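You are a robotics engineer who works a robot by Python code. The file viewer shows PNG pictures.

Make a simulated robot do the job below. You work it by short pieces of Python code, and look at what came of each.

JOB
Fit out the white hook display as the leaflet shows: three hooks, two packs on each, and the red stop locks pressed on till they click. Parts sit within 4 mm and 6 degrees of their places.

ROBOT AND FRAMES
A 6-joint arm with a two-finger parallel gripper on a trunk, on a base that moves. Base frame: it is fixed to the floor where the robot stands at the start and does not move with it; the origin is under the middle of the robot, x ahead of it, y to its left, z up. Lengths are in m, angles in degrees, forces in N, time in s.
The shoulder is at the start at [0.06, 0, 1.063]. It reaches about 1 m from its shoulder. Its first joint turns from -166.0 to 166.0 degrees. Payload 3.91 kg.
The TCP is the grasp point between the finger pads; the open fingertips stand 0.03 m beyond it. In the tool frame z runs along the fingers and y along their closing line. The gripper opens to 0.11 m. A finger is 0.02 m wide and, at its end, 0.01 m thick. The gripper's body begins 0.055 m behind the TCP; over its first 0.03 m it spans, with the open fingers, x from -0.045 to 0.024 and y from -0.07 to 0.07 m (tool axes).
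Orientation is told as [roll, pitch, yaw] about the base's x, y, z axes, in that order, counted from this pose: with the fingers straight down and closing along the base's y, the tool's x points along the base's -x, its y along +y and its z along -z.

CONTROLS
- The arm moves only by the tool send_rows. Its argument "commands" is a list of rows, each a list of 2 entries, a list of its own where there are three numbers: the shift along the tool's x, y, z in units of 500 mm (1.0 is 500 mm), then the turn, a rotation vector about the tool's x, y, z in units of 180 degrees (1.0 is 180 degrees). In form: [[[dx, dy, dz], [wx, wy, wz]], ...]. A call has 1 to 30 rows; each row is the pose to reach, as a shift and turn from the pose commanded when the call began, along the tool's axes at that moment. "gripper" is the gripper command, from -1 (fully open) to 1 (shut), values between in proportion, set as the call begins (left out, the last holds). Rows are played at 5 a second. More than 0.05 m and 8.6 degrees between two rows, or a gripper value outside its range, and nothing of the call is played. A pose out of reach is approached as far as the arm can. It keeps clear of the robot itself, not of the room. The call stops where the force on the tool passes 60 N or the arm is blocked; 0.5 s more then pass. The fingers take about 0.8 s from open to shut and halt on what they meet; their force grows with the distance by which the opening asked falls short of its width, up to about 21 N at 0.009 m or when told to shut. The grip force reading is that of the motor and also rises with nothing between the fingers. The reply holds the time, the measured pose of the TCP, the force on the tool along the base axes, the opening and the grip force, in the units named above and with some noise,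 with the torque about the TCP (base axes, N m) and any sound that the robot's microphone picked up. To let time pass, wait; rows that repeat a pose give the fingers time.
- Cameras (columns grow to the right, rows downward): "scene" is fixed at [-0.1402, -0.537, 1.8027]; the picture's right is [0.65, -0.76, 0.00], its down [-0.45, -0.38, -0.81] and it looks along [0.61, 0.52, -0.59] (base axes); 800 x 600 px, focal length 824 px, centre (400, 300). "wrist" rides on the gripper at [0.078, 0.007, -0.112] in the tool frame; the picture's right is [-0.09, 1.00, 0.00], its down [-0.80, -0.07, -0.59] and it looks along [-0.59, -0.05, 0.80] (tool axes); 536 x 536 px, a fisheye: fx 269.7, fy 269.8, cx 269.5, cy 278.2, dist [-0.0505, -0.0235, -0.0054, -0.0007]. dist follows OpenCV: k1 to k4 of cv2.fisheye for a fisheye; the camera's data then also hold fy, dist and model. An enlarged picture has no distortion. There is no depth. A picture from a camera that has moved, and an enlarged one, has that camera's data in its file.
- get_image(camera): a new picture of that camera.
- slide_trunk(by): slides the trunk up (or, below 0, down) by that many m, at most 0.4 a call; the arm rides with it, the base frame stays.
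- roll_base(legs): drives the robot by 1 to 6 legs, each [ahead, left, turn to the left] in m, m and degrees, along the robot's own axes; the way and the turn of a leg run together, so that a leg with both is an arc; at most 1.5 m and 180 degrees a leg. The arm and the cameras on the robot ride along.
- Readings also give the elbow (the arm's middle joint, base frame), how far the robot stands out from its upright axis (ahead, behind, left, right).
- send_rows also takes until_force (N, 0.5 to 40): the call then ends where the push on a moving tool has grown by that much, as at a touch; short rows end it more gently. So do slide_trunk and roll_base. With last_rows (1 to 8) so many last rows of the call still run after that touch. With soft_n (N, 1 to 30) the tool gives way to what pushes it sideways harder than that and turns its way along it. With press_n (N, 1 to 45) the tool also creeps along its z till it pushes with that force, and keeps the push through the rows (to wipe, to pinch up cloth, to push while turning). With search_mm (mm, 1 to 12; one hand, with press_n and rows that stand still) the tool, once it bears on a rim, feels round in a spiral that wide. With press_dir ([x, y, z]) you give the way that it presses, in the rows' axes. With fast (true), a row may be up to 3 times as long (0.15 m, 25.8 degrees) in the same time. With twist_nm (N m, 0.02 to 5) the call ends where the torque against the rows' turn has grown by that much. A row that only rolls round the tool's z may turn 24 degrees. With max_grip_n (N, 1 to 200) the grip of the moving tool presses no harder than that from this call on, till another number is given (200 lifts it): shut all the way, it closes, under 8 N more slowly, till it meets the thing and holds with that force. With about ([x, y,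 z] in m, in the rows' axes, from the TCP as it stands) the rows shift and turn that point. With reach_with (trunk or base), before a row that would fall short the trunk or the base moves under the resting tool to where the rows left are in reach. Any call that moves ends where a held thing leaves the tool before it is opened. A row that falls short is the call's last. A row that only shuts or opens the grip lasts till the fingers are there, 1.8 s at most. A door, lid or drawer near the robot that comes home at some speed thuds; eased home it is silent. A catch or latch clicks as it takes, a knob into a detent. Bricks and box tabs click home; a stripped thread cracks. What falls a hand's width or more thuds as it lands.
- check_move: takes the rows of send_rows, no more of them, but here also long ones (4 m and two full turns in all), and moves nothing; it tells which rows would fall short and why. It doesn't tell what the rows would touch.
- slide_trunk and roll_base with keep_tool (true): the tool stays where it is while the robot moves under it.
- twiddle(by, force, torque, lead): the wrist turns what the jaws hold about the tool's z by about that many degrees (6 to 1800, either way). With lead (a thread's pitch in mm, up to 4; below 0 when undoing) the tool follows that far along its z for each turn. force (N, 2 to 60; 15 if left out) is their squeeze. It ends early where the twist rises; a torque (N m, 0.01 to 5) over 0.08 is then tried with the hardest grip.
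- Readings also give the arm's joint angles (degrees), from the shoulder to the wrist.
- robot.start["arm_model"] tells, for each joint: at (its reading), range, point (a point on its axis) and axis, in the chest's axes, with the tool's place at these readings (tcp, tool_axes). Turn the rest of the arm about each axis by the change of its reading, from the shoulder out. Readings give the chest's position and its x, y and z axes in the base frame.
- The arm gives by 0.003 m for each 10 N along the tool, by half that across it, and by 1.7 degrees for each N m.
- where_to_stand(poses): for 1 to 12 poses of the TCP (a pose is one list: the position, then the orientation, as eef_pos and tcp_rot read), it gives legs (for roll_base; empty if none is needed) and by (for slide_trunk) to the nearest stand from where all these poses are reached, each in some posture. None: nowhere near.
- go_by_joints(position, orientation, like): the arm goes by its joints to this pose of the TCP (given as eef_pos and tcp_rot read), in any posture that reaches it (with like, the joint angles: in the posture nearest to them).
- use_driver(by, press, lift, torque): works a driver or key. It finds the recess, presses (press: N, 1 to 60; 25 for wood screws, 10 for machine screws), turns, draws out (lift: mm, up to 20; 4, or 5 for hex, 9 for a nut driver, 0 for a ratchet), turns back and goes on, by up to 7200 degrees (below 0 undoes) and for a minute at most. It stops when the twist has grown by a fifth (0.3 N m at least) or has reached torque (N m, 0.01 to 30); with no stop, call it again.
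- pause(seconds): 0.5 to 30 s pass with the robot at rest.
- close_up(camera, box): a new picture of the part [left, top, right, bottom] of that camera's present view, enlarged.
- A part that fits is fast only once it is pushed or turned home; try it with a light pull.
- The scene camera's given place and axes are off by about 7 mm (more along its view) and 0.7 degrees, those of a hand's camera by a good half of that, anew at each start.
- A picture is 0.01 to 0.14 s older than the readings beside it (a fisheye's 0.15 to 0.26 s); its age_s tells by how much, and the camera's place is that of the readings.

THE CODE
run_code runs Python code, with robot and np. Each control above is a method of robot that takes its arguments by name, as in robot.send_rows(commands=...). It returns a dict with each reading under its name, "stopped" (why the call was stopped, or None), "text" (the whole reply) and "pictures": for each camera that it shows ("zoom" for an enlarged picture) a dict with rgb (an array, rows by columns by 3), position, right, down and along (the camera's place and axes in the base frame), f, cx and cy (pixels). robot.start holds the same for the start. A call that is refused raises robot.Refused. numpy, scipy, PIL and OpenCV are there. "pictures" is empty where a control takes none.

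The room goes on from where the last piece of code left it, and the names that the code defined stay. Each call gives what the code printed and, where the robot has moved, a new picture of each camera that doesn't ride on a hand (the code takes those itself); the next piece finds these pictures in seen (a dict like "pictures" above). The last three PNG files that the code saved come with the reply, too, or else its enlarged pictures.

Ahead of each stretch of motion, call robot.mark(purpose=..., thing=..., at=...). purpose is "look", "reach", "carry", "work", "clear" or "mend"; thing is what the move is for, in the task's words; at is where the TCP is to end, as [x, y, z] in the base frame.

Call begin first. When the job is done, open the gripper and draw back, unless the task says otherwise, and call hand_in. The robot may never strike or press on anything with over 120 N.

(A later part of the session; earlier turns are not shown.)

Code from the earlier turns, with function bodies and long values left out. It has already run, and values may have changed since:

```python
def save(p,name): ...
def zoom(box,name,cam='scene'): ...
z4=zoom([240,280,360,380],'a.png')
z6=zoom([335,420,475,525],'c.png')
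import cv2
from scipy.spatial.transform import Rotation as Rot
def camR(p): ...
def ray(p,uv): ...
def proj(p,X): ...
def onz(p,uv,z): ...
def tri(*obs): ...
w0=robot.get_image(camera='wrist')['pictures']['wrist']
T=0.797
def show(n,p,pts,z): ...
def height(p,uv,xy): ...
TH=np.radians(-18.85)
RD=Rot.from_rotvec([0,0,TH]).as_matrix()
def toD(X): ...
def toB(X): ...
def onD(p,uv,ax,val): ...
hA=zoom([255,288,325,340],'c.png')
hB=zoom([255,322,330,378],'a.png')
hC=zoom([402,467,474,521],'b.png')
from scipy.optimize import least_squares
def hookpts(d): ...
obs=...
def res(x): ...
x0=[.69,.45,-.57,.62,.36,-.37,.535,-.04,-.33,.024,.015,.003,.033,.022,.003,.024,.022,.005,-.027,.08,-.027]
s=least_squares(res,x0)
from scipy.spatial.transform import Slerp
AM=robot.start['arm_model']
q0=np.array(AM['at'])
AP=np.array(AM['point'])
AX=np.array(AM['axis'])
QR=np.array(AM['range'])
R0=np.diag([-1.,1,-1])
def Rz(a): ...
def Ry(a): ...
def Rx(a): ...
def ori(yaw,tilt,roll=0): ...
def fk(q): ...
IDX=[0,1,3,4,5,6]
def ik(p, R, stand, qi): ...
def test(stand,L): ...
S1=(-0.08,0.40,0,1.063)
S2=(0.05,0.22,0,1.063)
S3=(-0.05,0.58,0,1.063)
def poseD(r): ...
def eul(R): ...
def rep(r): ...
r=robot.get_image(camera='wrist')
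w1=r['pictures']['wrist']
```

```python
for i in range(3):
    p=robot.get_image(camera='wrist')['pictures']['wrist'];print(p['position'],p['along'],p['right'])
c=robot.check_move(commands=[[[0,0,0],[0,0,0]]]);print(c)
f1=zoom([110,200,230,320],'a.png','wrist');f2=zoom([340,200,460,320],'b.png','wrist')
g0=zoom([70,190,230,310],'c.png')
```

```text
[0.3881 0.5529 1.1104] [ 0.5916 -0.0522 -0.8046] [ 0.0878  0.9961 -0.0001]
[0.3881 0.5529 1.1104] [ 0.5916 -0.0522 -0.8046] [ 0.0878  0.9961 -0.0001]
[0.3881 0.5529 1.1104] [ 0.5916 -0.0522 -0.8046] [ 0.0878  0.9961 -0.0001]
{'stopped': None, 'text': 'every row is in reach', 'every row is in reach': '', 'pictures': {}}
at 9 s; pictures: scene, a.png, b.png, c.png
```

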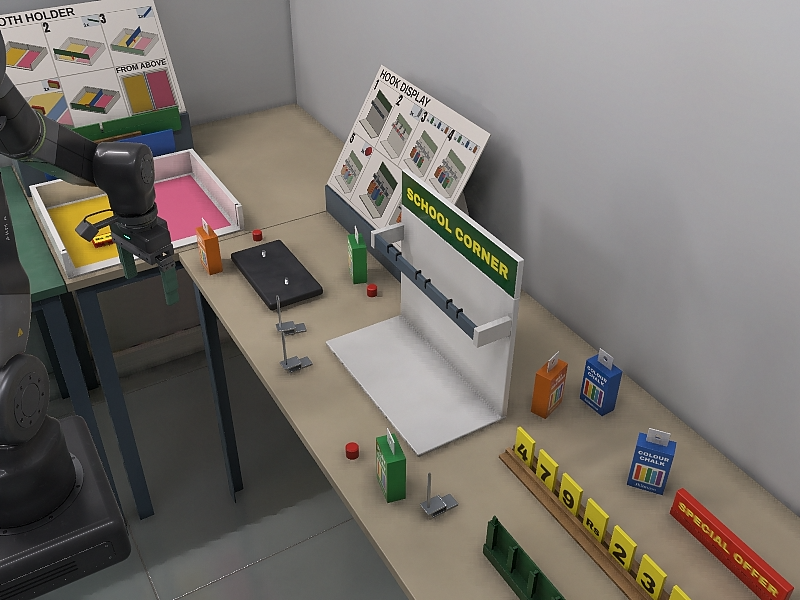

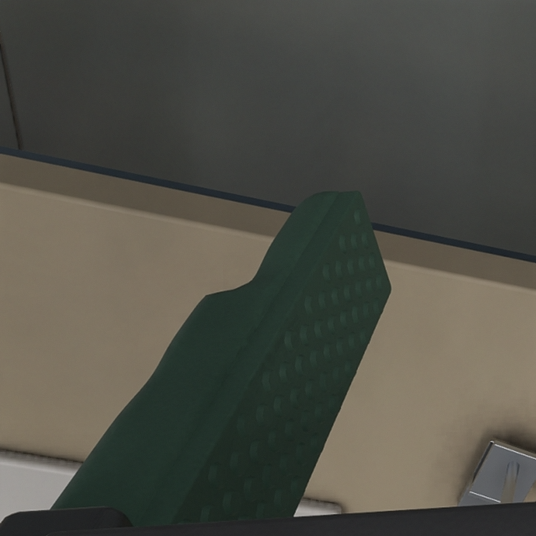

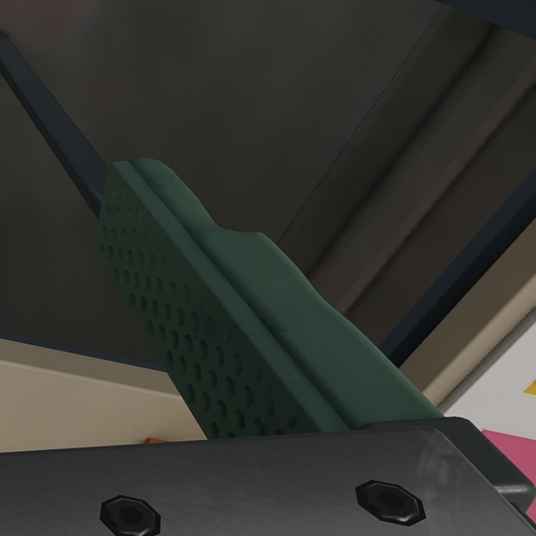

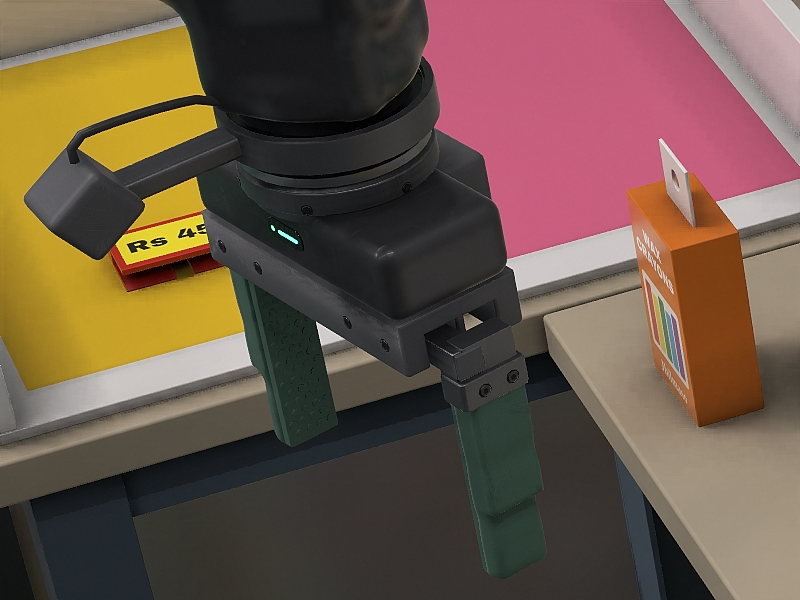

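```python
LAST={'r':None}
def grip(op): return float(np.clip(1-2*op/0.11,-1,1))
def dense(p0,Ra,wps,blend):
    P=[np.array(p0,float)]+[np.array(w[0],float) for w in wps];Rs=[Ra]
    for w in wps: Rs.append(Rs[-1] if w[1] is None else w[1])
    n=len(P)-1;sl=Slerp(np.arange(n+1),Rot.from_matrix(np.array(Rs)))
    S=np.linspace(0,n,200*n+1);X=np.stack([np.interp(S,np.arange(n+1),np.array(P)[:,k]) for k in range(3)],1)
    for i in range(1,n):
        b=wps[i-1][2] if len(wps[i-1])>2 else blend
        la=np.linalg.norm(P[i]-P[i-1]);lb=np.linalg.norm(P[i+1]-P[i])
        if la<1e-5 or lb<1e-5 or b<=0: continue
        fa=min(b/la,.5);fb=min(b/lb,.5);A=P[i]+(P[i-1]-P[i])*fa;B=P[i]+(P[i+1]-P[i])*fb
        m=(S>=i-fa)&(S<=i+fb);t=np.interp(S[m],[i-fa,i,i+fb],[0,.5,1])[:,None]
        X[m]=(1-t)**2*A+2*t*(1-t)*P[i]+t**2*B
    return X,sl(S)
def timed(X,Rr,v,w,nmin=2):
    dl=np.linalg.norm(np.diff(X,axis=0),axis=1);da=np.degrees((Rr[1:]*Rr[:-1].inv()).magnitude())
    c=np.r_[0,np.cumsum(np.maximum(dl/(v*.2),da/(w*.2))+1e-9)]
    n=int(max(nmin,np.ceil(c[-1]+min(2.2,c[-1]*.6))))
    if n>30 and c[-1]<33: n=30
    k=np.arange(n)+.5;sp=np.minimum(1,np.minimum(k/1.8,(n-k)/2.6));s=np.cumsum(sp)/sp.sum()*c[-1]
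    idx=np.interp(s,c,np.arange(len(c)))
    return np.stack([np.interp(idx,np.arange(len(c)),X[:,j]) for j in range(3)],1),Slerp(np.arange(len(c)),Rr)(np.clip(idx,0,len(c)-1))
def torows(X,Rr,p0,Ra):
    return [[list(map(float,Ra.T@(x-p0)/.5)),list(map(float,Rot.from_matrix(Ra.T@R).as_rotvec()/np.pi))] for x,R in zip(X,Rr.as_matrix())]
CT=[]
def camD(p):
    U,_,V=np.linalg.svd(camR(p));return toD(p['position']),RD.T@U@V
def addCT(r,p):
    a,A=poseD(r);c,C=camD(p);CT.append((A.T@(c-a),A.T@C))
def ctmean(): return np.mean([c[0] for c in CT],0),Rot.from_matrix(np.array([c[1] for c in CT])).mean().as_matrix()
def toolof(p):
    c,C=camD(p);t,Tm=ctmean();A=C@Tm.T;return c-A@t,A
def wpic(): return robot.get_image(camera='wrist')['pictures']['wrist']
def cur(): return toolof(wpic())
addCT(robot.start,w0);print(CT[0])
def go(wps,v=.2,w=36,blend=.04,op=None,quiet=False,nmin=2,**kw):
    p0,Ra=cur();X,Rr=timed(*dense(p0,Ra,wps,blend),v,w,nmin);rows=torows(X,Rr,p0,Ra)
    assert len(rows)<=30,len(rows)
    c=robot.check_move(commands=rows)
    if 'every row is in reach' not in c['text']: raise Exception(c['text'])
    if op is not None: kw['gripper']=grip(op)
    r=robot.send_rows(commands=rows,**kw);LAST['r']=r;addCT(r,wpic())
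    if not quiet: print(len(rows),'rows');rep(r)
    return r
def mark(purpose,thing,at): robot.mark(purpose=purpose,thing=thing,at=[float(x) for x in toB(at)])
print(cur())
mark('reach','hook',(.448,.545,.867))
r=go([((.448,.545,.94),ori(0,0))],op=0.04)
print(cur(),CT[-1])
wB=wpic();save(wB,'a.png')
wBz=zoom([190,190,350,350],'b.png','wrist')
sB=zoom([220,250,360,380],'c.png')
```

```text
(array([ 0.0776,  0.0042, -0.1091]), array([[-0.0859, -0.8012, -0.5922],
       [ 0.9963, -0.069 , -0.0512],
       [ 0.0002, -0.5944,  0.8041]]))
(array([0.2634, 0.6696, 1.0013]), array([[-0.947 , -0.3213, -0.0007],
       [-0.3213,  0.947 , -0.0001],
       [ 0.0007,  0.0001, -1.    ]]))
8 rows
t 11.4 stop None pD [0.4488 0.5447 0.9375] z [-0.0035  0.     -1.    ] y [0.0009 1.     0.    ] F [ 0.4 -1.1 -0.1] Tq [0.   0.   0.01] open 0.0395 0.1
   q [-24.7, 41.3, 0.0, 90.0, 0.3, 48.8, 24.3] baseD [-0.0756  0.4041] -0.6 chest z 1.0629
   >> joints allow a turn about the tool's z of: [140.0, -190.0]
(array([0.4483, 0.5457, 0.9387]), array([[-1.    ,  0.0016, -0.0026],
       [ 0.0016,  1.    ,  0.0015],
       [ 0.0026,  0.0015, -1.    ]])) (array([ 0.0787,  0.0058, -0.1113]), array([[-0.0874, -0.8   , -0.5935],
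       [ 0.9962, -0.0719, -0.0497],
       [-0.003 , -0.5956,  0.8033]]))
at 11 s; pictures: scene, a.png, b.png, c.png
```

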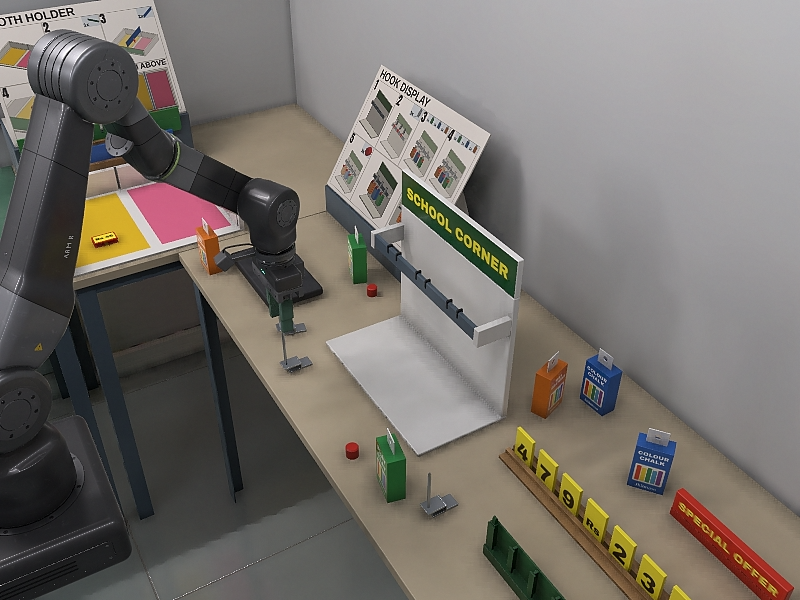

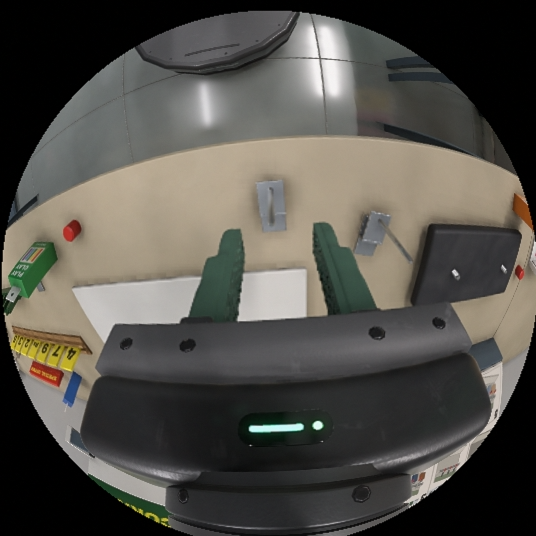

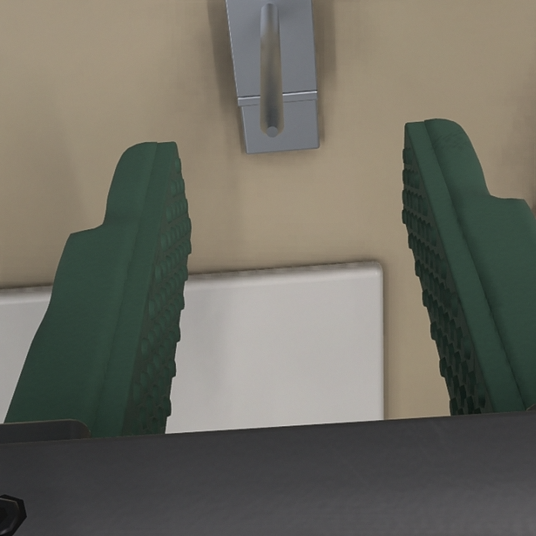

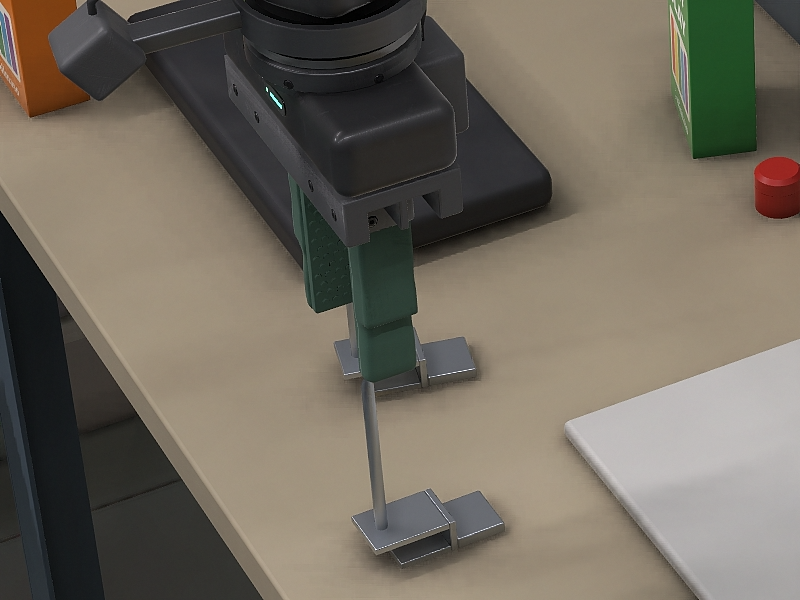

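```python
for i in range(4):
    r=robot.pause(seconds=0.5);p=wpic();addCT(r,p);print(r['eef_pos'],r['tcp_rot'],p['position'],p['along'],p['right'],r['joint angles'],r['chest position'],r['robot x, y, heading'],r['chest axes'][0],r['ft_force'])
print(ctmean())
```

```text
[0.6005, 0.3708, 0.9376] [0.0, 0.2, -18.9] [0.5283 0.4016 1.0492] [ 0.5426 -0.2383 -0.8055] [0.4052 0.9143 0.0026] [-24.8, 41.3, 0.0, 90.0, 0.3, 48.8, 24.3] [0.0567, 0.4074, 1.0629] [0.059, 0.4069, -19.5] [0.9446, -0.3283, -0.0012] [-0.4, -0.7, -0.1]
[0.6006, 0.3708, 0.9376] [0.0, 0.2, -18.9] [0.5283 0.4016 1.0492] [ 0.5426 -0.2383 -0.8055] [0.4052 0.9143 0.0026] [-24.8, 41.3, 0.0, 90.0, 0.3, 48.8, 24.3] [0.0567, 0.4074, 1.0629] [0.059, 0.4069, -19.5] [0.9446, -0.3283, -0.0012] [0.2, 0.2, -0.6]
[0.6006, 0.3708, 0.9376] [0.0, 0.2, -18.9] [0.5283 0.4016 1.0492] [ 0.5426 -0.2383 -0.8055] [0.4052 0.9143 0.0026] [-24.8, 41.3, 0.0, 90.0, 0.3, 48.8, 24.3] [0.0567, 0.4074, 1.0629] [0.059, 0.4069, -19.5] [0.9446, -0.3283, -0.0012] [-0.4, -0.7, -0.9]
[0.6006, 0.3708, 0.9376] [0.0, 0.2, -18.9] [0.5283 0.4016 1.0492] [ 0.5426 -0.2383 -0.8055] [0.4052 0.9143 0.0026] [-24.8, 41.3, 0.0, 90.0, 0.3, 48.8, 24.3] [0.0567, 0.4074, 1.0629] [0.059, 0.4069, -19.5] [0.9446, -0.3283, -0.0012] [0.1, 0.0, -0.7]
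(array([ 0.0785,  0.0055, -0.1109]), array([[-0.087 , -0.8003, -0.5932],
       [ 0.9962, -0.0713, -0.0499],
       [-0.0024, -0.5953,  0.8035]]))
at 13 s; pictures: scene
```

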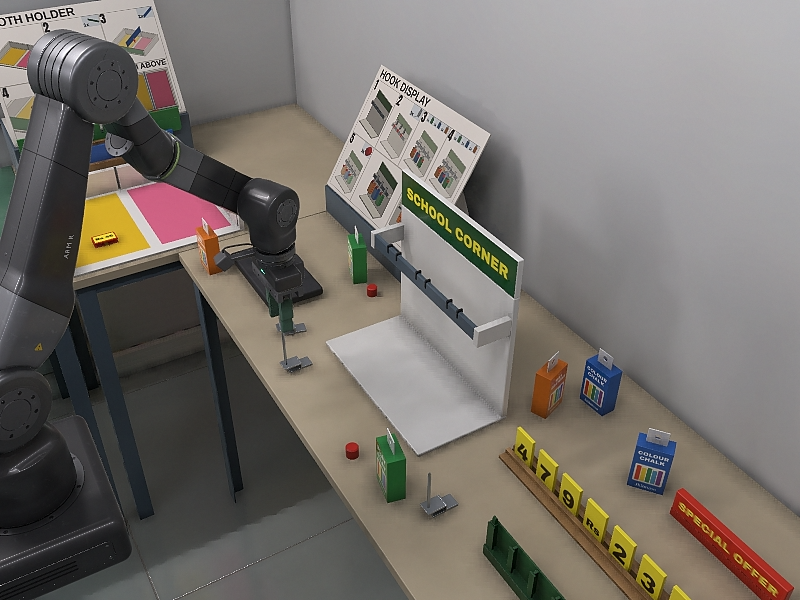

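```python
CT.pop(0);print(ctmean())
wBh=zoom([228,160,318,250],'a.png','wrist');wBa=zoom([340,190,430,280],'b.png','wrist');wBc=zoom([50,215,150,315],'c.png','wrist')
print(wBh['f'],wBa['f'],wBc['f'])
```

```text
(array([ 0.0787,  0.0058, -0.1113]), array([[-0.0872, -0.8002, -0.5934],
       [ 0.9962, -0.0718, -0.0496],
       [-0.0029, -0.5955,  0.8034]]))
1424.1 1137.6 733.1
at 13 s; pictures: a.png, b.png, c.png
```

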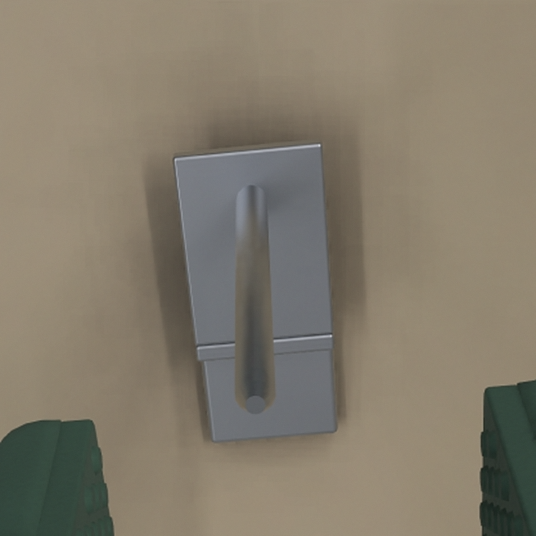

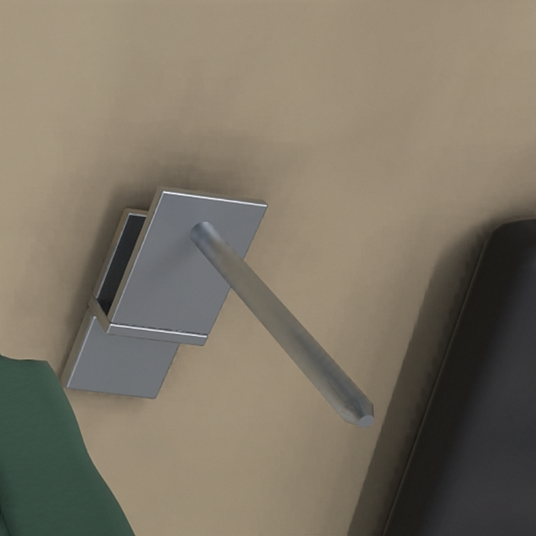

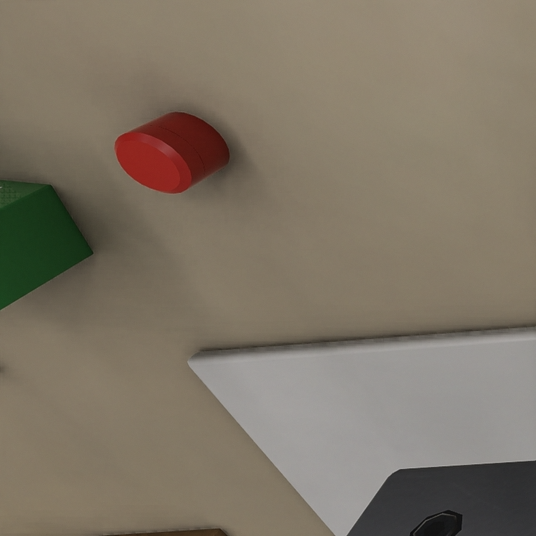

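```python
CT0=ctmean()
def ctmean(): return CT0
CAL={'s':np.zeros(6),'w':np.zeros(6)}
def isscene(p): return p['position'][2]>1.7
def fix(p,cal=None):
    cal=CAL if cal is None else cal
    x=cal['s'] if isscene(p) else cal['w'];c,C=camD(p)
    c=c+C@x[:3];C=C@Rot.from_rotvec(x[3:]).as_matrix()
    q=dict(p);q.update(position=c,right=C[:,0],down=C[:,1],along=C[:,2]);return q   # in D frame
OBS=[]  # (name,pic,uv,sigma)
def ob(p,sig,**k):
    for n,uv in k.items(): OBS.append((n,p,np.array(uv,float),sig))
ob(hB,2,Bfl=(260,428),Bfr=(317,505),Bbl=(444,361),Bbr=(502,437),Btl=(557,365),Btr=(615,439),Btip=(297,107))
ob(wBh,1.5,Bfl=(322,145),Bfr=(173,158),Bbl=(333,349),Bbr=(197,361),Btl=(337,432),Btr=(212,442),Btip=(255,404.5))
ob(hA,2,Afl=(235,415),Afr=(264,498),Abl=(436,378),Abr=(465,459),Atl=(560,401),Atr=(590,481),Atip=(259,90))
ob(wBa,1.5,Afl=(268,205),Afr=(163,192),Abl=(203,346),Abr=(106,333),Atl=(156,399),Atr=(67,388),Atip=(366,421))
ob(f1,1.5,Afr=(493,441))
ob(wBz,2,baseL=(382,263));ob(z4,2,baseL=(554,371))
ob(wBc,2,baseR=(187,360),l3=(147,164),g2a=(51,185));ob(z6,2,baseR=(474,205),l3=(98.5,150));ob(z6,3,g2a=(238,325))
FOBS=[(f1,.11,1,-1,(360,192),1.5),(f1,.11,-1,-1,(391,291),1.5),(f2,.11,1,1,(112,162),1.5),(f2,.11,-1,1,(97,256),3),(wBz,.0395,1,-1,(176,142),1.5),(wBz,.0395,1,1,(406,124),1.5)]
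SF=[(g0,f1,.11,1,1,(291,446),2),(g0,f1,.11,-1,1,(338,425),2),(sB,wB,.0395,1,1,(317,313),2)]
def bundle(verbose=True,posesig=(.0004,.001)):
    names=sorted({o[0] for o in OBS if sum(q[0]==o[0] for q in OBS)>1})
    X0=[tri(*[(fix(o[1]),o[2]) for o in OBS if o[0]==n])[0] for n in names]
    keys=sorted({tuple(o[1]['position']) for o in OBS if not isscene(o[1])})
    nk=len(keys)
    def res(x,lab=None):
        cal={'s':x[:6],'w':x[6:12]};fx,fd,fz=x[12:15];dk=x[15:15+6*nk].reshape(-1,6);X=dict(zip(names,x[15+6*nk:].reshape(-1,3)));o=[];cache={}
        def F(p):
            if id(p) not in cache:
                c2=cal if isscene(p) else {'w':cal['w']+dk[keys.index(tuple(p['position']))]}
                cache[id(p)]=fix(p,c2)
            return cache[id(p)]
        for n,p,uv,s in OBS:
            if n in X:
                e=(proj(F(p),X[n])[0]-uv)/s;o+=list(e)
                if lab is not None: lab.append((n,'s' if isscene(p) else 'w',(e*s).round(1)))
        for p,pw,op,sx,sy,uv,s in [(a[0],)+a for a in FOBS]+SF:
            a,A=toolof(pw);e=(proj(fix(p,cal),a+A@np.array([sx*fx,sy*(op/2+fd),fz]))[0]-uv)/s;o+=list(e)
            if lab is not None: lab.append(('fing','s' if isscene(p) else 'w',(e*s).round(1)))
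        o+=list(x[:3]/np.array([.005,.005,.009]))+list(x[3:6]/.008)+list(x[6:9]/.003)+list(x[9:12]/.005)+[(fx-.01)/.0004,(fd-.0005)/.0006,(fz-.03)/.0006]
        o+=list((dk/np.repeat(posesig,3)).ravel())
        return np.array(o)
    s=least_squares(res,np.r_[CAL['s'],CAL['w'],.01,.0005,.03,np.zeros(6*nk),np.ravel(X0)],x_scale=.001,loss='soft_l1',f_scale=2)
    CAL['s']=s.x[:6];CAL['w']=s.x[6:12];sd=np.sqrt(np.diag(np.linalg.inv(s.jac.T@s.jac)))
    print('cost',s.cost,'n',len(s.fun),len(s.x));print('s',s.x[:6],'\nw',s.x[6:12],'sd',sd[6:12],'fing',s.x[12:15]);print(s.x[15:15+6*nk].reshape(-1,6))
    lab=[];res(s.x,lab);print([(a,b,list(map(float,c))) for a,b,c in lab if np.abs(c).max()>2.5])
    P=dict(zip(names,s.x[15+6*nk:].reshape(-1,3)))
    if verbose:
        for i,n in enumerate(names): print(n,P[n],sd[15+6*nk+3*i:18+6*nk+3*i])
    return P
PT=bundle();print(cur())
```

```text
cost 13.071603187729558 n 125 87
s [ 0.0006 -0.0015  0.0085 -0.0011 -0.0011 -0.0046] 
w [-0.0047 -0.0002  0.0051 -0.0079  0.0014 -0.0012] sd [0.0007 0.0007 0.001  0.0036 0.004  0.002 ] fing [0.0098 0.0009 0.0299]
[[ 0.0003  0.0003  0.     -0.0007  0.0006 -0.0002]
 [-0.0003 -0.0003 -0.      0.0005 -0.0005 -0.    ]
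 [ 0.      0.0002 -0.     -0.0003  0.0001  0.    ]]
[]
Abl [0.5117 0.6518 0.8143] [0.0011 0.0013 0.0018]
Abr [0.5066 0.6292 0.814 ] [0.0011 0.0011 0.0017]
Afl [0.4779 0.6593 0.8146] [0.001  0.0013 0.0019]
Afr [0.4731 0.6365 0.8142] [0.0009 0.001  0.0016]
Atip [0.4836 0.6469 0.8883] [0.001  0.0011 0.0015]
Atl [0.5321 0.6476 0.8041] [0.0012 0.0013 0.0019]
Atr [0.5273 0.6253 0.8038] [0.0011 0.0011 0.0018]
Bbl [0.4733 0.5522 0.8145] [0.0008 0.0006 0.0014]
Bbr [0.4734 0.5287 0.8146] [0.0008 0.0006 0.0014]
Bfl [0.4391 0.5522 0.8143] [0.0007 0.0006 0.0014]
Bfr [0.439  0.5286 0.8145] [0.0007 0.0006 0.0013]
Btip [0.4468 0.5404 0.8892] [0.0006 0.0005 0.0012]
Btl [0.4942 0.5524 0.8046] [0.0009 0.0007 0.0015]
Btr [0.4941 0.529  0.8048] [0.0009 0.0007 0.0014]
baseL [0.5422 0.5728 0.8042] [0.0013 0.0011 0.002 ]
baseR [0.5422 0.2348 0.8055] [0.0012 0.0015 0.0018]
g2a [0.4645 0.2331 0.8009] [0.0011 0.0015 0.0018]
l3 [0.4534 0.2944 0.82  ] [0.001  0.0013 0.0016]
(array([0.4486, 0.5449, 0.9376]), array([[-1.    ,  0.0008, -0.0035],
       [ 0.0008,  1.    , -0.    ],
       [ 0.0035, -0.    , -1.    ]]))
at 13 s; pictures: none, as the robot has not moved
```

```python
T=0.800
def setgrip(op,n=1,**kw):
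    r=robot.send_rows(commands=[[[0,0,0],[0,0,0]]]*n,gripper=grip(op),**kw);LAST['r']=r;rep(r);return r
r=go([((.4468,.5404,.91),ori(0,0)),((.4468,.5404,.8695),ori(0,0))],v=.1)
print(cur(),CT[-1])
wB2=zoom([205,165,335,295],'a.png','wrist');wB2a=zoom([370,220,500,350],None,'wrist')
setgrip(0)
wB3=zoom([205,165,335,295],'b.png','wrist')
sB3=zoom([240,305,345,385],'c.png')
```

```text
6 rows
t 15.2 stop None pD [0.4463 0.5397 0.8696] z [-0.     -0.0035 -1.    ] y [ 0.0009  1.     -0.0035] F [-0.8  0.4 -0.3] Tq [ 0.01 -0.01  0.01] open 0.0395 0.1
   q [-24.5, 48.5, 0.0, 92.0, -0.3, 39.3, 24.5] baseD [-0.0756  0.4041] -0.6 chest z 1.0629
   >> joints allow a turn about the tool's z of: [140.0, -190.0]
(array([0.4464, 0.5392, 0.8688]), array([[-1.    ,  0.002 , -0.0005],
       [ 0.002 ,  1.    , -0.0054],
       [ 0.0005, -0.0054, -1.    ]])) (array([ 0.0785,  0.0055, -0.1105]), array([[-0.0884, -0.8004, -0.5929],
       [ 0.9961, -0.0716, -0.0518],
       [-0.0009, -0.5952,  0.8036]]))
t 16.2 stop None pD [0.4462 0.5396 0.8692] z [-0.0017 -0.0052 -1.    ] y [ 0.0009  1.     -0.0052] F [ 0.3 -0.9  0.2] Tq [0.01 0.04 0.01] open 0.0042 21.0
   q [-24.5, 48.5, 0.0, 92.0, -0.3, 39.4, 24.5] baseD [-0.0756  0.4041] -0.6 chest z 1.0629
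   >> mean force: [-0.27, 0.06, 0.08]
   >> joints allow a turn about the tool's z of: [140.0, -190.0]
at 16 s; pictures: scene, a.png, b.png, c.png
```

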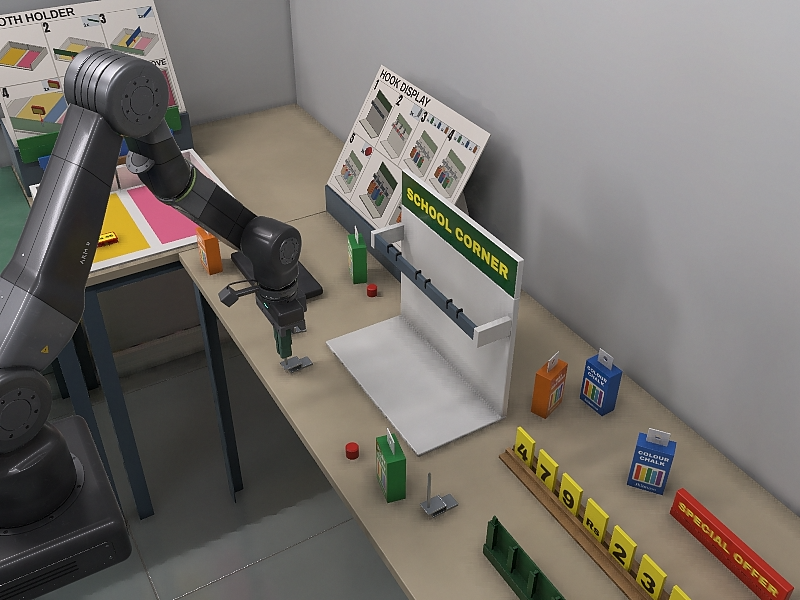

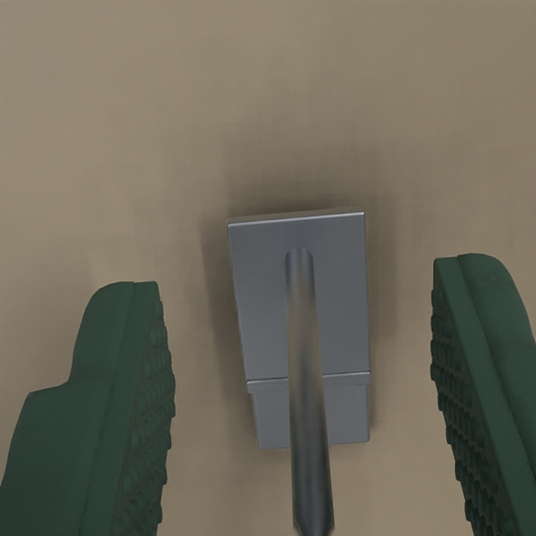

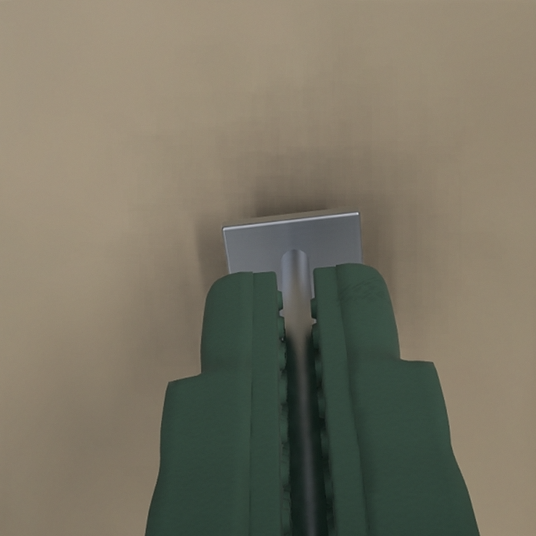

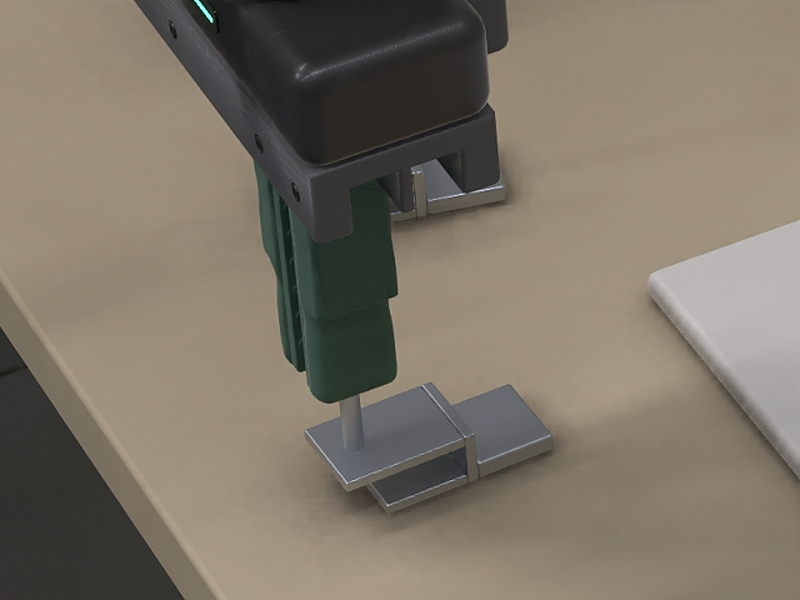

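```python
ob(wB2,1.5,Bfl=(365,212),Bfr=(227,225),Bbl=(371,384),Bbr=(247,393),Btl=(370,442),Btr=(258,449))
READ={}
def note_read(r,p=None):
    p=p or wpic();READ[tuple(p['position'])]=poseD(r)
def standof(r):
    c=toD(np.array(r['chest position']));ax=r['chest axes'][0];return (c[0],c[1],np.degrees(np.arctan2(ax[1],ax[0])-TH),c[2])
def jdense(wps,blend=.35,verbose=True):
    r=LAST['r'];st=standof(r);p0,Ra=cur()
    q,e,_=ik(p0,Ra,st,r['joint angles']);Q=[q]
    for w in wps:
        qi=Q[-1].copy()
        if len(w)>2 and w[2] is not None: qi[4:]=w[2]
        q,e,_=ik(w[0],w[1],st,qi);assert e<1e-3,(w,e,q);Q.append(q)
    Q=np.array(Q);n=len(Q)-1
    if verbose: print(Q.round(1))
    S=np.linspace(0,n,60*n+1);X=np.stack([np.interp(S,np.arange(n+1),Q[:,k]) for k in range(7)],1)
    for i in range(1,n):
        la=np.linalg.norm(Q[i]-Q[i-1]);lb=np.linalg.norm(Q[i+1]-Q[i]);b=min(la,lb)*.5
        fa=min(.5,b*(1 if la<lb else 2)/la);fb=min(.5,b*(1 if lb<la else 2)/lb);A=Q[i]+(Q[i-1]-Q[i])*fa;B=Q[i]+(Q[i+1]-Q[i])*fb
        m=(S>=i-fa)&(S<=i+fb);t=np.interp(S[m],[i-fa,i,i+fb],[0,.5,1])[:,None];X[m]=(1-t)**2*A+2*t*(1-t)*Q[i]+t**2*B
    Rc=Rz(st[2]);pc=np.array([st[0],st[1],st[3]]);F=[fk(q) for q in X]
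    return np.array([Rc@f[0]+pc for f in F]),Rot.from_matrix(np.array([Rc@f[1] for f in F]))
def goj(wps,v=.2,w=36,op=None,dry=False,**kw):
    p0,Ra=cur();X,Rr=timed(*jdense(wps),v,w);rows=torows(X,Rr,p0,Ra)
    if dry:
        for x,R in zip(X,Rr.as_matrix()): print(x.round(3),R[:,2].round(2),'cam',(x+R@CT0[0]).round(3))
    assert len(rows)<=30,len(rows)
    c=robot.check_move(commands=rows)
    if dry: print(c['text']);return
    if 'every row is in reach' not in c['text']: raise Exception(c['text'])
    if op is not None: kw['gripper']=grip(op)
    r=robot.send_rows(commands=rows,**kw);LAST['r']=r;addCT(r,wpic());note_read(r);print(len(rows),'rows');rep(r);return r
WP=[((.4465,.540,.92),ori(0,0)),((.582,.499,1.042),ori(0,90),(20,-60,-10))]
goj(WP,dry=True)
```

```text
[[-24.6  49.    0.   91.7  -0.6  39.6  24.9]
 [-24.6  43.2   0.   91.   -0.1  45.9  24.4]
 [-22.4  47.6   0.  101.3  25.4 -61.3 -12.9]]
[0.447 0.539 0.879] [-0.   -0.01 -1.  ] cam [0.368 0.546 0.991]
[0.45  0.542 0.91 ] [ 0.02  0.01 -1.  ] cam [0.369 0.546 1.02 ]
[0.466 0.552 0.914] [ 0.12  0.08 -0.99] cam [0.374 0.548 1.015]
[0.482 0.561 0.912] [ 0.22  0.13 -0.97] cam [0.381 0.549 1.002]
[0.499 0.567 0.912] [ 0.32  0.18 -0.93] cam [0.388 0.551 0.991]
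[0.515 0.572 0.916] [ 0.42  0.22 -0.88] cam [0.396 0.552 0.981]
[0.53  0.574 0.922] [ 0.52  0.24 -0.82] cam [0.405 0.552 0.972]
[0.545 0.573 0.931] [ 0.62  0.26 -0.74] cam [0.414 0.552 0.965]
[0.557 0.57  0.942] [ 0.7   0.26 -0.66] cam [0.424 0.55  0.96 ]
[0.568 0.564 0.954] [ 0.78  0.24 -0.57] cam [0.433 0.547 0.956]
[0.577 0.556 0.968] [ 0.85  0.22 -0.48] cam [0.442 0.542 0.954]
[0.583 0.547 0.982] [ 0.91  0.18 -0.38] cam [0.45  0.537 0.953]
[0.587 0.535 0.998] [ 0.95  0.14 -0.28] cam [0.457 0.53  0.954]
[0.587 0.523 1.014] [ 0.98  0.09 -0.18] cam [0.463 0.522 0.957]
[0.585 0.51  1.03 ] [ 1.    0.04 -0.08] cam [0.468 0.513 0.96 ]
[0.583 0.502 1.039] [ 1.    0.01 -0.02] cam [0.47  0.507 0.962]
[0.582 0.499 1.042] [ 1.  0. -0.] cam [0.471 0.505 0.963]
would fall short: row 9, 10, 11, 12, 13, 14, 15, 16, 17 (row 9: the arm can't take that pose from this posture; short by 0.005 m and 2.0 degrees; another posture of the arm reaches the last pose; with reach_with the robot looks for a place from which the rows are in reach)
at 16 s; pictures: scene
```

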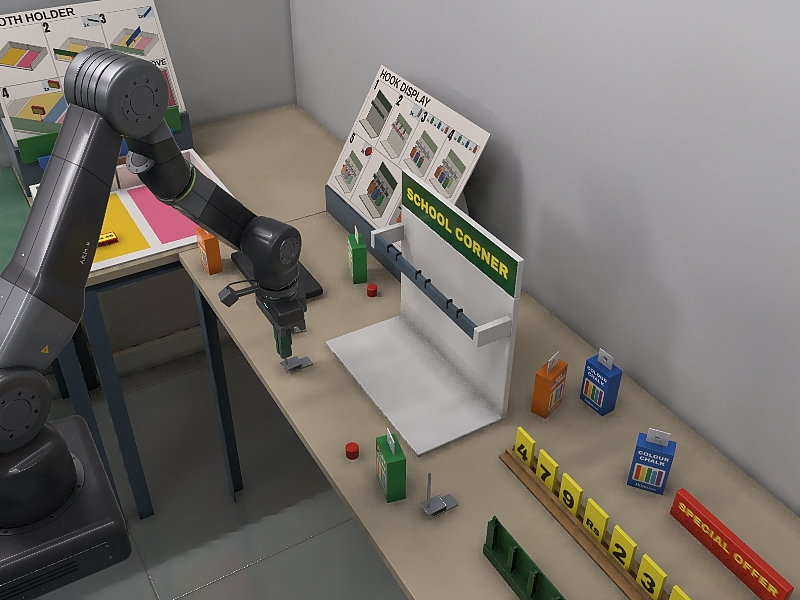

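```python
r=LAST['r'];st=standof(r);p0,Ra=cur()
Rc=Rz(st[2]);pc=np.array([st[0],st[1],st[3]])
a,b,_=fk(np.array(r['joint angles']));print(Rc@a+pc,p0,Rot.from_matrix(Rc@b@Ra.T).as_rotvec(degrees=True))
def rows_from_q(Q):
    a0,b0,_=fk(np.array(LAST['r']['joint angles']));F=[fk(q) for q in Q]
    return torows([f[0] for f in F],Rot.from_matrix(np.array([f[1] for f in F])),a0,b0)
qs=np.array(r['joint angles'])
for n in (14,15,16,18,22,28):
  for j5 in (0,25):
    qe=np.array([-24,44,0,106,j5,-61,24.5-j5*1.5]);Q=[qs+(qe-qs)*k/n for k in range(1,n+1)]
    print(n,j5,[round(q[5],1) for q in Q if abs(q[5])<9],robot.check_move(commands=rows_from_q(Q))['text'][:170])
```

```text
[0.4462 0.5385 0.8717] [0.4462 0.5391 0.8685] [ 0.3472 -0.3363  0.0397]
14 0 [np.float64(3.5), np.float64(-3.6)] every row is in reach
14 25 [np.float64(3.5), np.float64(-3.6)] every row is in reach
15 0 [np.float64(5.9), np.float64(-0.8), np.float64(-7.5)] every row is in reach
15 25 [np.float64(5.9), np.float64(-0.8), np.float64(-7.5)] every row is in reach
16 0 [np.float64(8.0), np.float64(1.7), np.float64(-4.5)] every row is in reach
16 25 [np.float64(8.0), np.float64(1.7), np.float64(-4.5)] every row is in reach
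18 0 [np.float64(5.9), np.float64(0.4), np.float64(-5.2)] every row is in reach
18 25 [np.float64(5.9), np.float64(0.4), np.float64(-5.2)] every row is in reach
22 0 [np.float64(7.5), np.float64(2.9), np.float64(-1.7), np.float64(-6.2)] every row is in reach
22 25 [np.float64(7.5), np.float64(2.9), np.float64(-1.7), np.float64(-6.2)] every row is in reach
28 0 [np.float64(7.1), np.float64(3.5), np.float64(-0.0), np.float64(-3.6), np.float64(-7.2)] every row is in reach
28 25 [np.float64(7.1), np.float64(3.5), np.float64(-0.0), np.float64(-3.6), np.float64(-7.2)] every row is in reach
at 16 s; pictures: scene
```

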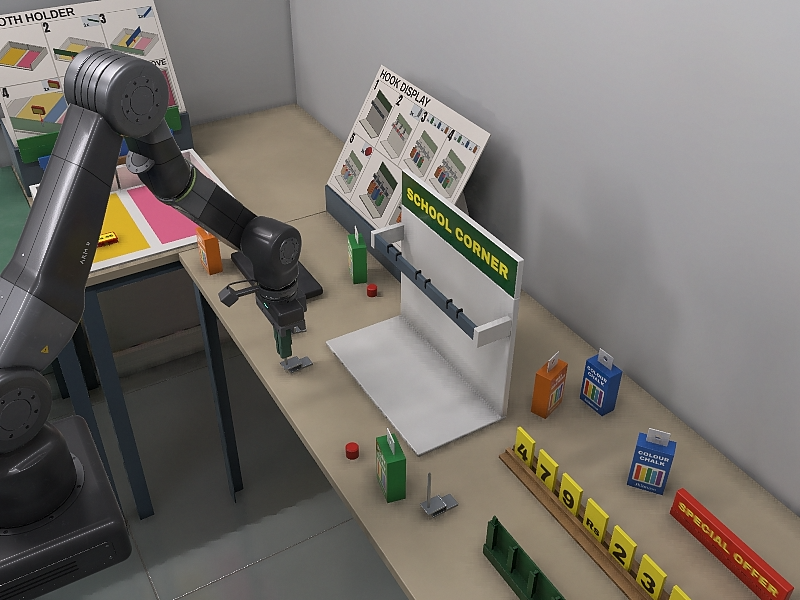

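```python
def smoothpoly(Q,S,frac=.5):
    Q=np.array(Q,float);n=len(Q)-1;X=np.stack([np.interp(S,np.arange(n+1),Q[:,k]) for k in range(Q.shape[1])],1)
    for i in range(1,n):
        la=np.linalg.norm(Q[i]-Q[i-1]);lb=np.linalg.norm(Q[i+1]-Q[i]);b=min(la,lb)*frac
        fa=min(.5,b*(1 if la<lb else 2)/la);fb=min(.5,b*(1 if lb<la else 2)/lb);A=Q[i]+(Q[i-1]-Q[i])*fa;B=Q[i]+(Q[i+1]-Q[i])*fb
        m=(S>=i-fa)&(S<=i+fb);t=np.interp(S[m],[i-fa,i,i+fb],[0,.5,1])[:,None];X[m]=(1-t)**2*A+2*t*(1-t)*Q[i]+t**2*B
    return X
def jdense(wps,verbose=True):
    # TCP follows the Cartesian polyline; the three wrist joints are interpolated
    r=LAST['r'];p0,Ra=cur();qs=np.array(r['joint angles'],float);a0,b0,_=fk(qs);M=b0@Ra.T
    Q=[qs];P=[p0]
    for w in wps:
        qi=Q[-1].copy()
        if len(w)>2 and w[2] is not None: qi[4:]=w[2]
        if w[1] is None: Q.append(qi*np.nan) if False else Q.append(qi);P.append(np.array(w[0]));continue
        q,e,_=ik(a0+M@(np.array(w[0])-p0),M@w[1],(0,0,0,0),qi);assert e<1e-3,(w,e,q);Q.append(q);P.append(np.array(w[0]))
    n=len(Q)-1;S=np.linspace(0,n,40*n+1);X=smoothpoly(P,S);Q=np.array(Q)
    QQ=np.stack([np.interp(S,np.arange(n+1),Q[:,k]) for k in range(7)],1);out=[];x3=qs[[0,1,3]]
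    for x,q in zip(X,QQ):
        tg=a0+M@(x-p0)
        def f(y): q[[0,1,3]]=y;return fk(q)[0]-tg
        s=least_squares(f,x3);x3=s.x;assert np.abs(s.fun).max()<1e-3;q[[0,1,3]]=x3;out.append(M.T@fk(q)[1])
    if verbose: print(QQ[::20].round(0))
    return X,Rot.from_matrix(np.array(out))
WP=[((.4465,.540,.93),ori(0,0)),((.54,.503,1.042),ori(0,90),(20,-60,-10)),((.582,.499,1.042),ori(0,90))]
goj(WP,dry=True)
```

```text
[[-24.  48.   0.  92.  -0.  39.  24.]
 [-24.  45.   0.  92.  -0.  43.  24.]
 [-24.  42.   0.  90.   0.  47.  24.]
 [-21.  34.   0. 108.  14.  -9.   6.]
 [-25.  46.   0. 108.  27. -66. -12.]
 [-24.  46.   0. 105.  26. -64. -12.]
 [-22.  47.   0. 102.  25. -61. -13.]]
[0.446 0.539 0.879] [-0.   -0.01 -1.  ] cam [0.368 0.546 0.99 ]
[0.448 0.539 0.91 ] [ 0. -0. -1.] cam [0.369 0.545 1.021]
[0.457 0.536 0.936] [ 0.05  0.03 -1.  ] cam [0.373 0.54  1.043]
[0.461 0.534 0.942] [ 0.15  0.09 -0.99] cam [0.366 0.532 1.041]
[0.465 0.533 0.949] [ 0.25  0.14 -0.96] cam [0.361 0.525 1.037]
[0.47  0.531 0.956] [ 0.35  0.18 -0.92] cam [0.357 0.519 1.032]
[0.475 0.529 0.964] [ 0.46  0.21 -0.87] cam [0.354 0.515 1.026]
[0.482 0.526 0.972] [ 0.55  0.22 -0.8 ] cam [0.354 0.512 1.019]
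[0.489 0.523 0.98 ] [ 0.64  0.23 -0.73] cam [0.356 0.51  1.012]
[0.496 0.521 0.989] [ 0.73  0.22 -0.65] cam [0.361 0.509 1.005]
[0.503 0.518 0.997] [ 0.8   0.2  -0.56] cam [0.367 0.508 0.998]
[0.51  0.515 1.006] [ 0.87  0.18 -0.47] cam [0.374 0.508 0.991]
[0.517 0.512 1.014] [ 0.92  0.15 -0.37] cam [0.384 0.508 0.984]
[0.523 0.51  1.021] [ 0.96  0.11 -0.27] cam [0.394 0.509 0.976]
[0.53  0.508 1.027] [ 0.98  0.07 -0.17] cam [0.406 0.509 0.969]
[0.536 0.506 1.032] [ 1.    0.03 -0.07] cam [0.419 0.51  0.961]
[0.553 0.502 1.041] [ 1. -0. -0.] cam [0.442 0.508 0.962]
[0.575 0.5   1.042] [ 1. -0.  0.] cam [0.463 0.506 0.963]
[0.582 0.499 1.042] [ 1.  0. -0.] cam [0.471 0.505 0.963]
every row is in reach
at 16 s; pictures: scene
```

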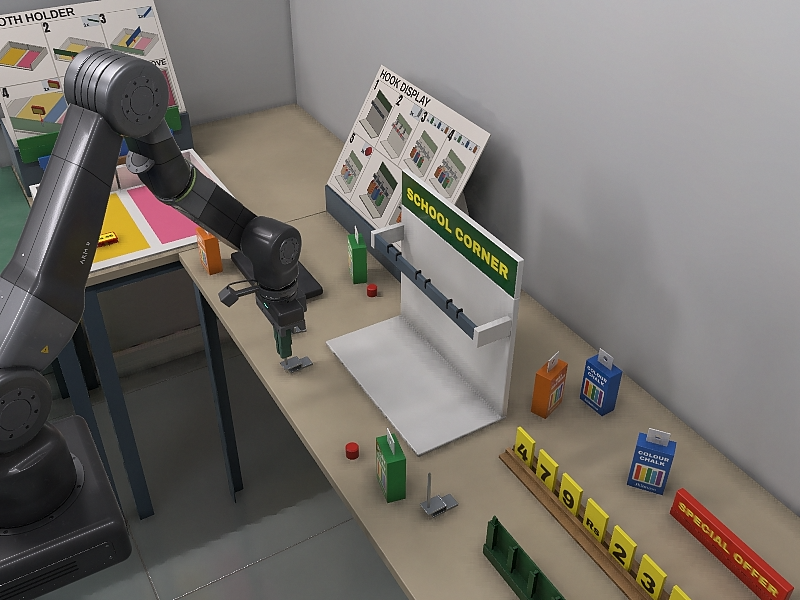

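```python
note_read(LAST['r'])
mark('carry','hook',(.59,.499,.994))
WP=[((.4465,.540,.93),ori(0,0)),((.56,.499,1.04),ori(0,90),(20,-60,-10))]
r=goj(WP,w=32)
print(cur(),CT[-1])
wL=wpic();save(wL,'a.png')
wL1=zoom([190,130,350,290],'b.png','wrist')
sL1=zoom([330,195,450,285],'c.png')
```

```text
[[-24.  48.   0.  92.  -0.  39.  24.]
 [-24.  45.   0.  92.  -0.  43.  24.]
 [-24.  42.   0.  90.   0.  47.  24.]
 [-20.  34.   0. 107.  13.  -9.   6.]
 [-23.  46.   0. 105.  26. -64. -12.]]
19 rows
t 20.3 stop None pD [0.5612 0.5004 1.0415] z [1.     0.0079 0.0028] y [-0.0079  1.      0.0021] F [-0.4  0.6  0.5] Tq [-0.    0.03  0.  ] open 0.0042 20.9
   q [-23.3, 46.6, 0.0, 105.1, 25.2, -64.4, -11.4] baseD [-0.0756  0.4041] -0.6 chest z 1.0629
   >> joints allow a turn about the tool's z of: [180.0, -160.0]
(array([0.56  , 0.499 , 1.0401]), array([[ 0.0025, -0.0042,  1.    ],
       [ 0.0056,  1.    ,  0.0042],
       [-1.    ,  0.0056,  0.0025]])) (array([ 0.0801,  0.005 , -0.1126]), array([[-0.0907, -0.8001, -0.593 ],
       [ 0.9959, -0.0724, -0.0546],
       [ 0.0007, -0.5955,  0.8033]]))
at 20 s; pictures: scene, a.png, b.png, c.png
```

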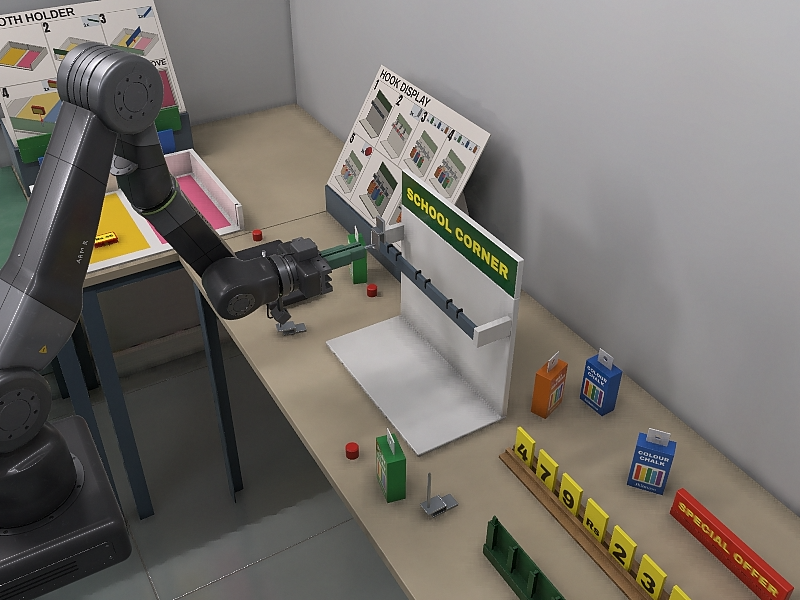

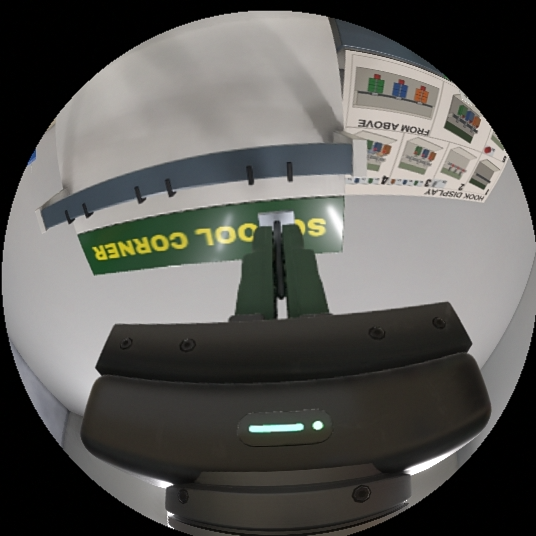

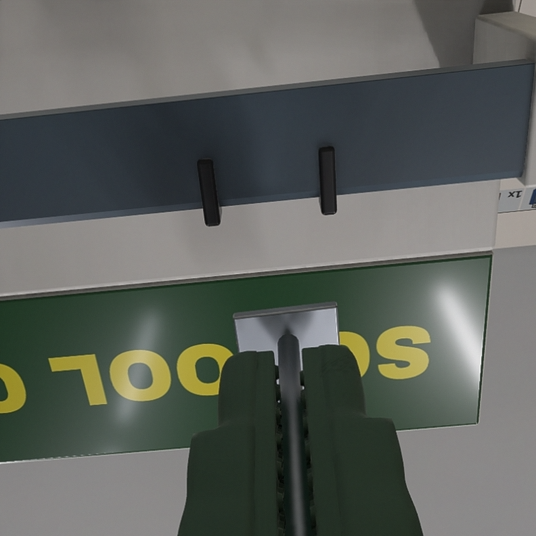

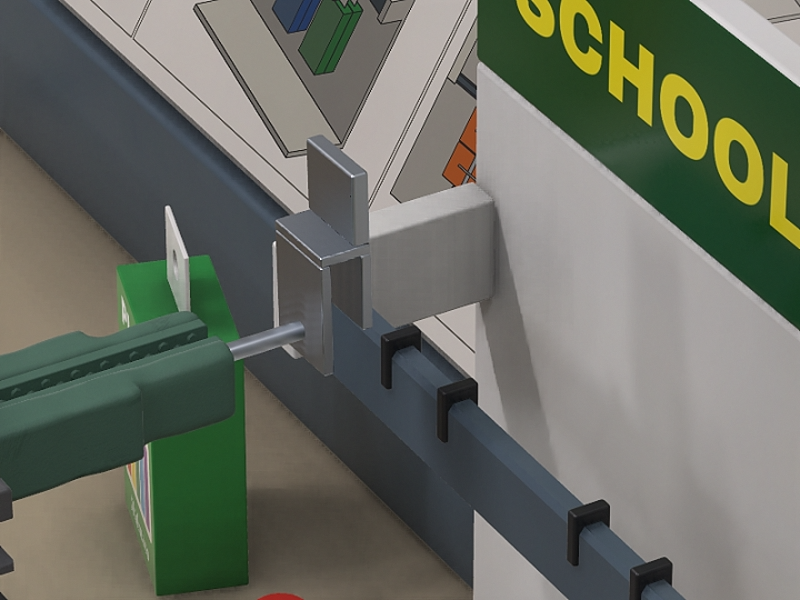

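```python
lf=zoom([345,50,445,150],None,'wrist');save(cv2.resize(lf['rgb'][::-1,::-1],None,fx=2,fy=2,interpolation=cv2.INTER_CUBIC),'a.png')
wL2=zoom([228,148,318,238],'b.png','wrist')
wL3=zoom([55,155,185,285],'c.png','wrist')
```

```text
at 20 s; pictures: a.png, b.png, c.png
```

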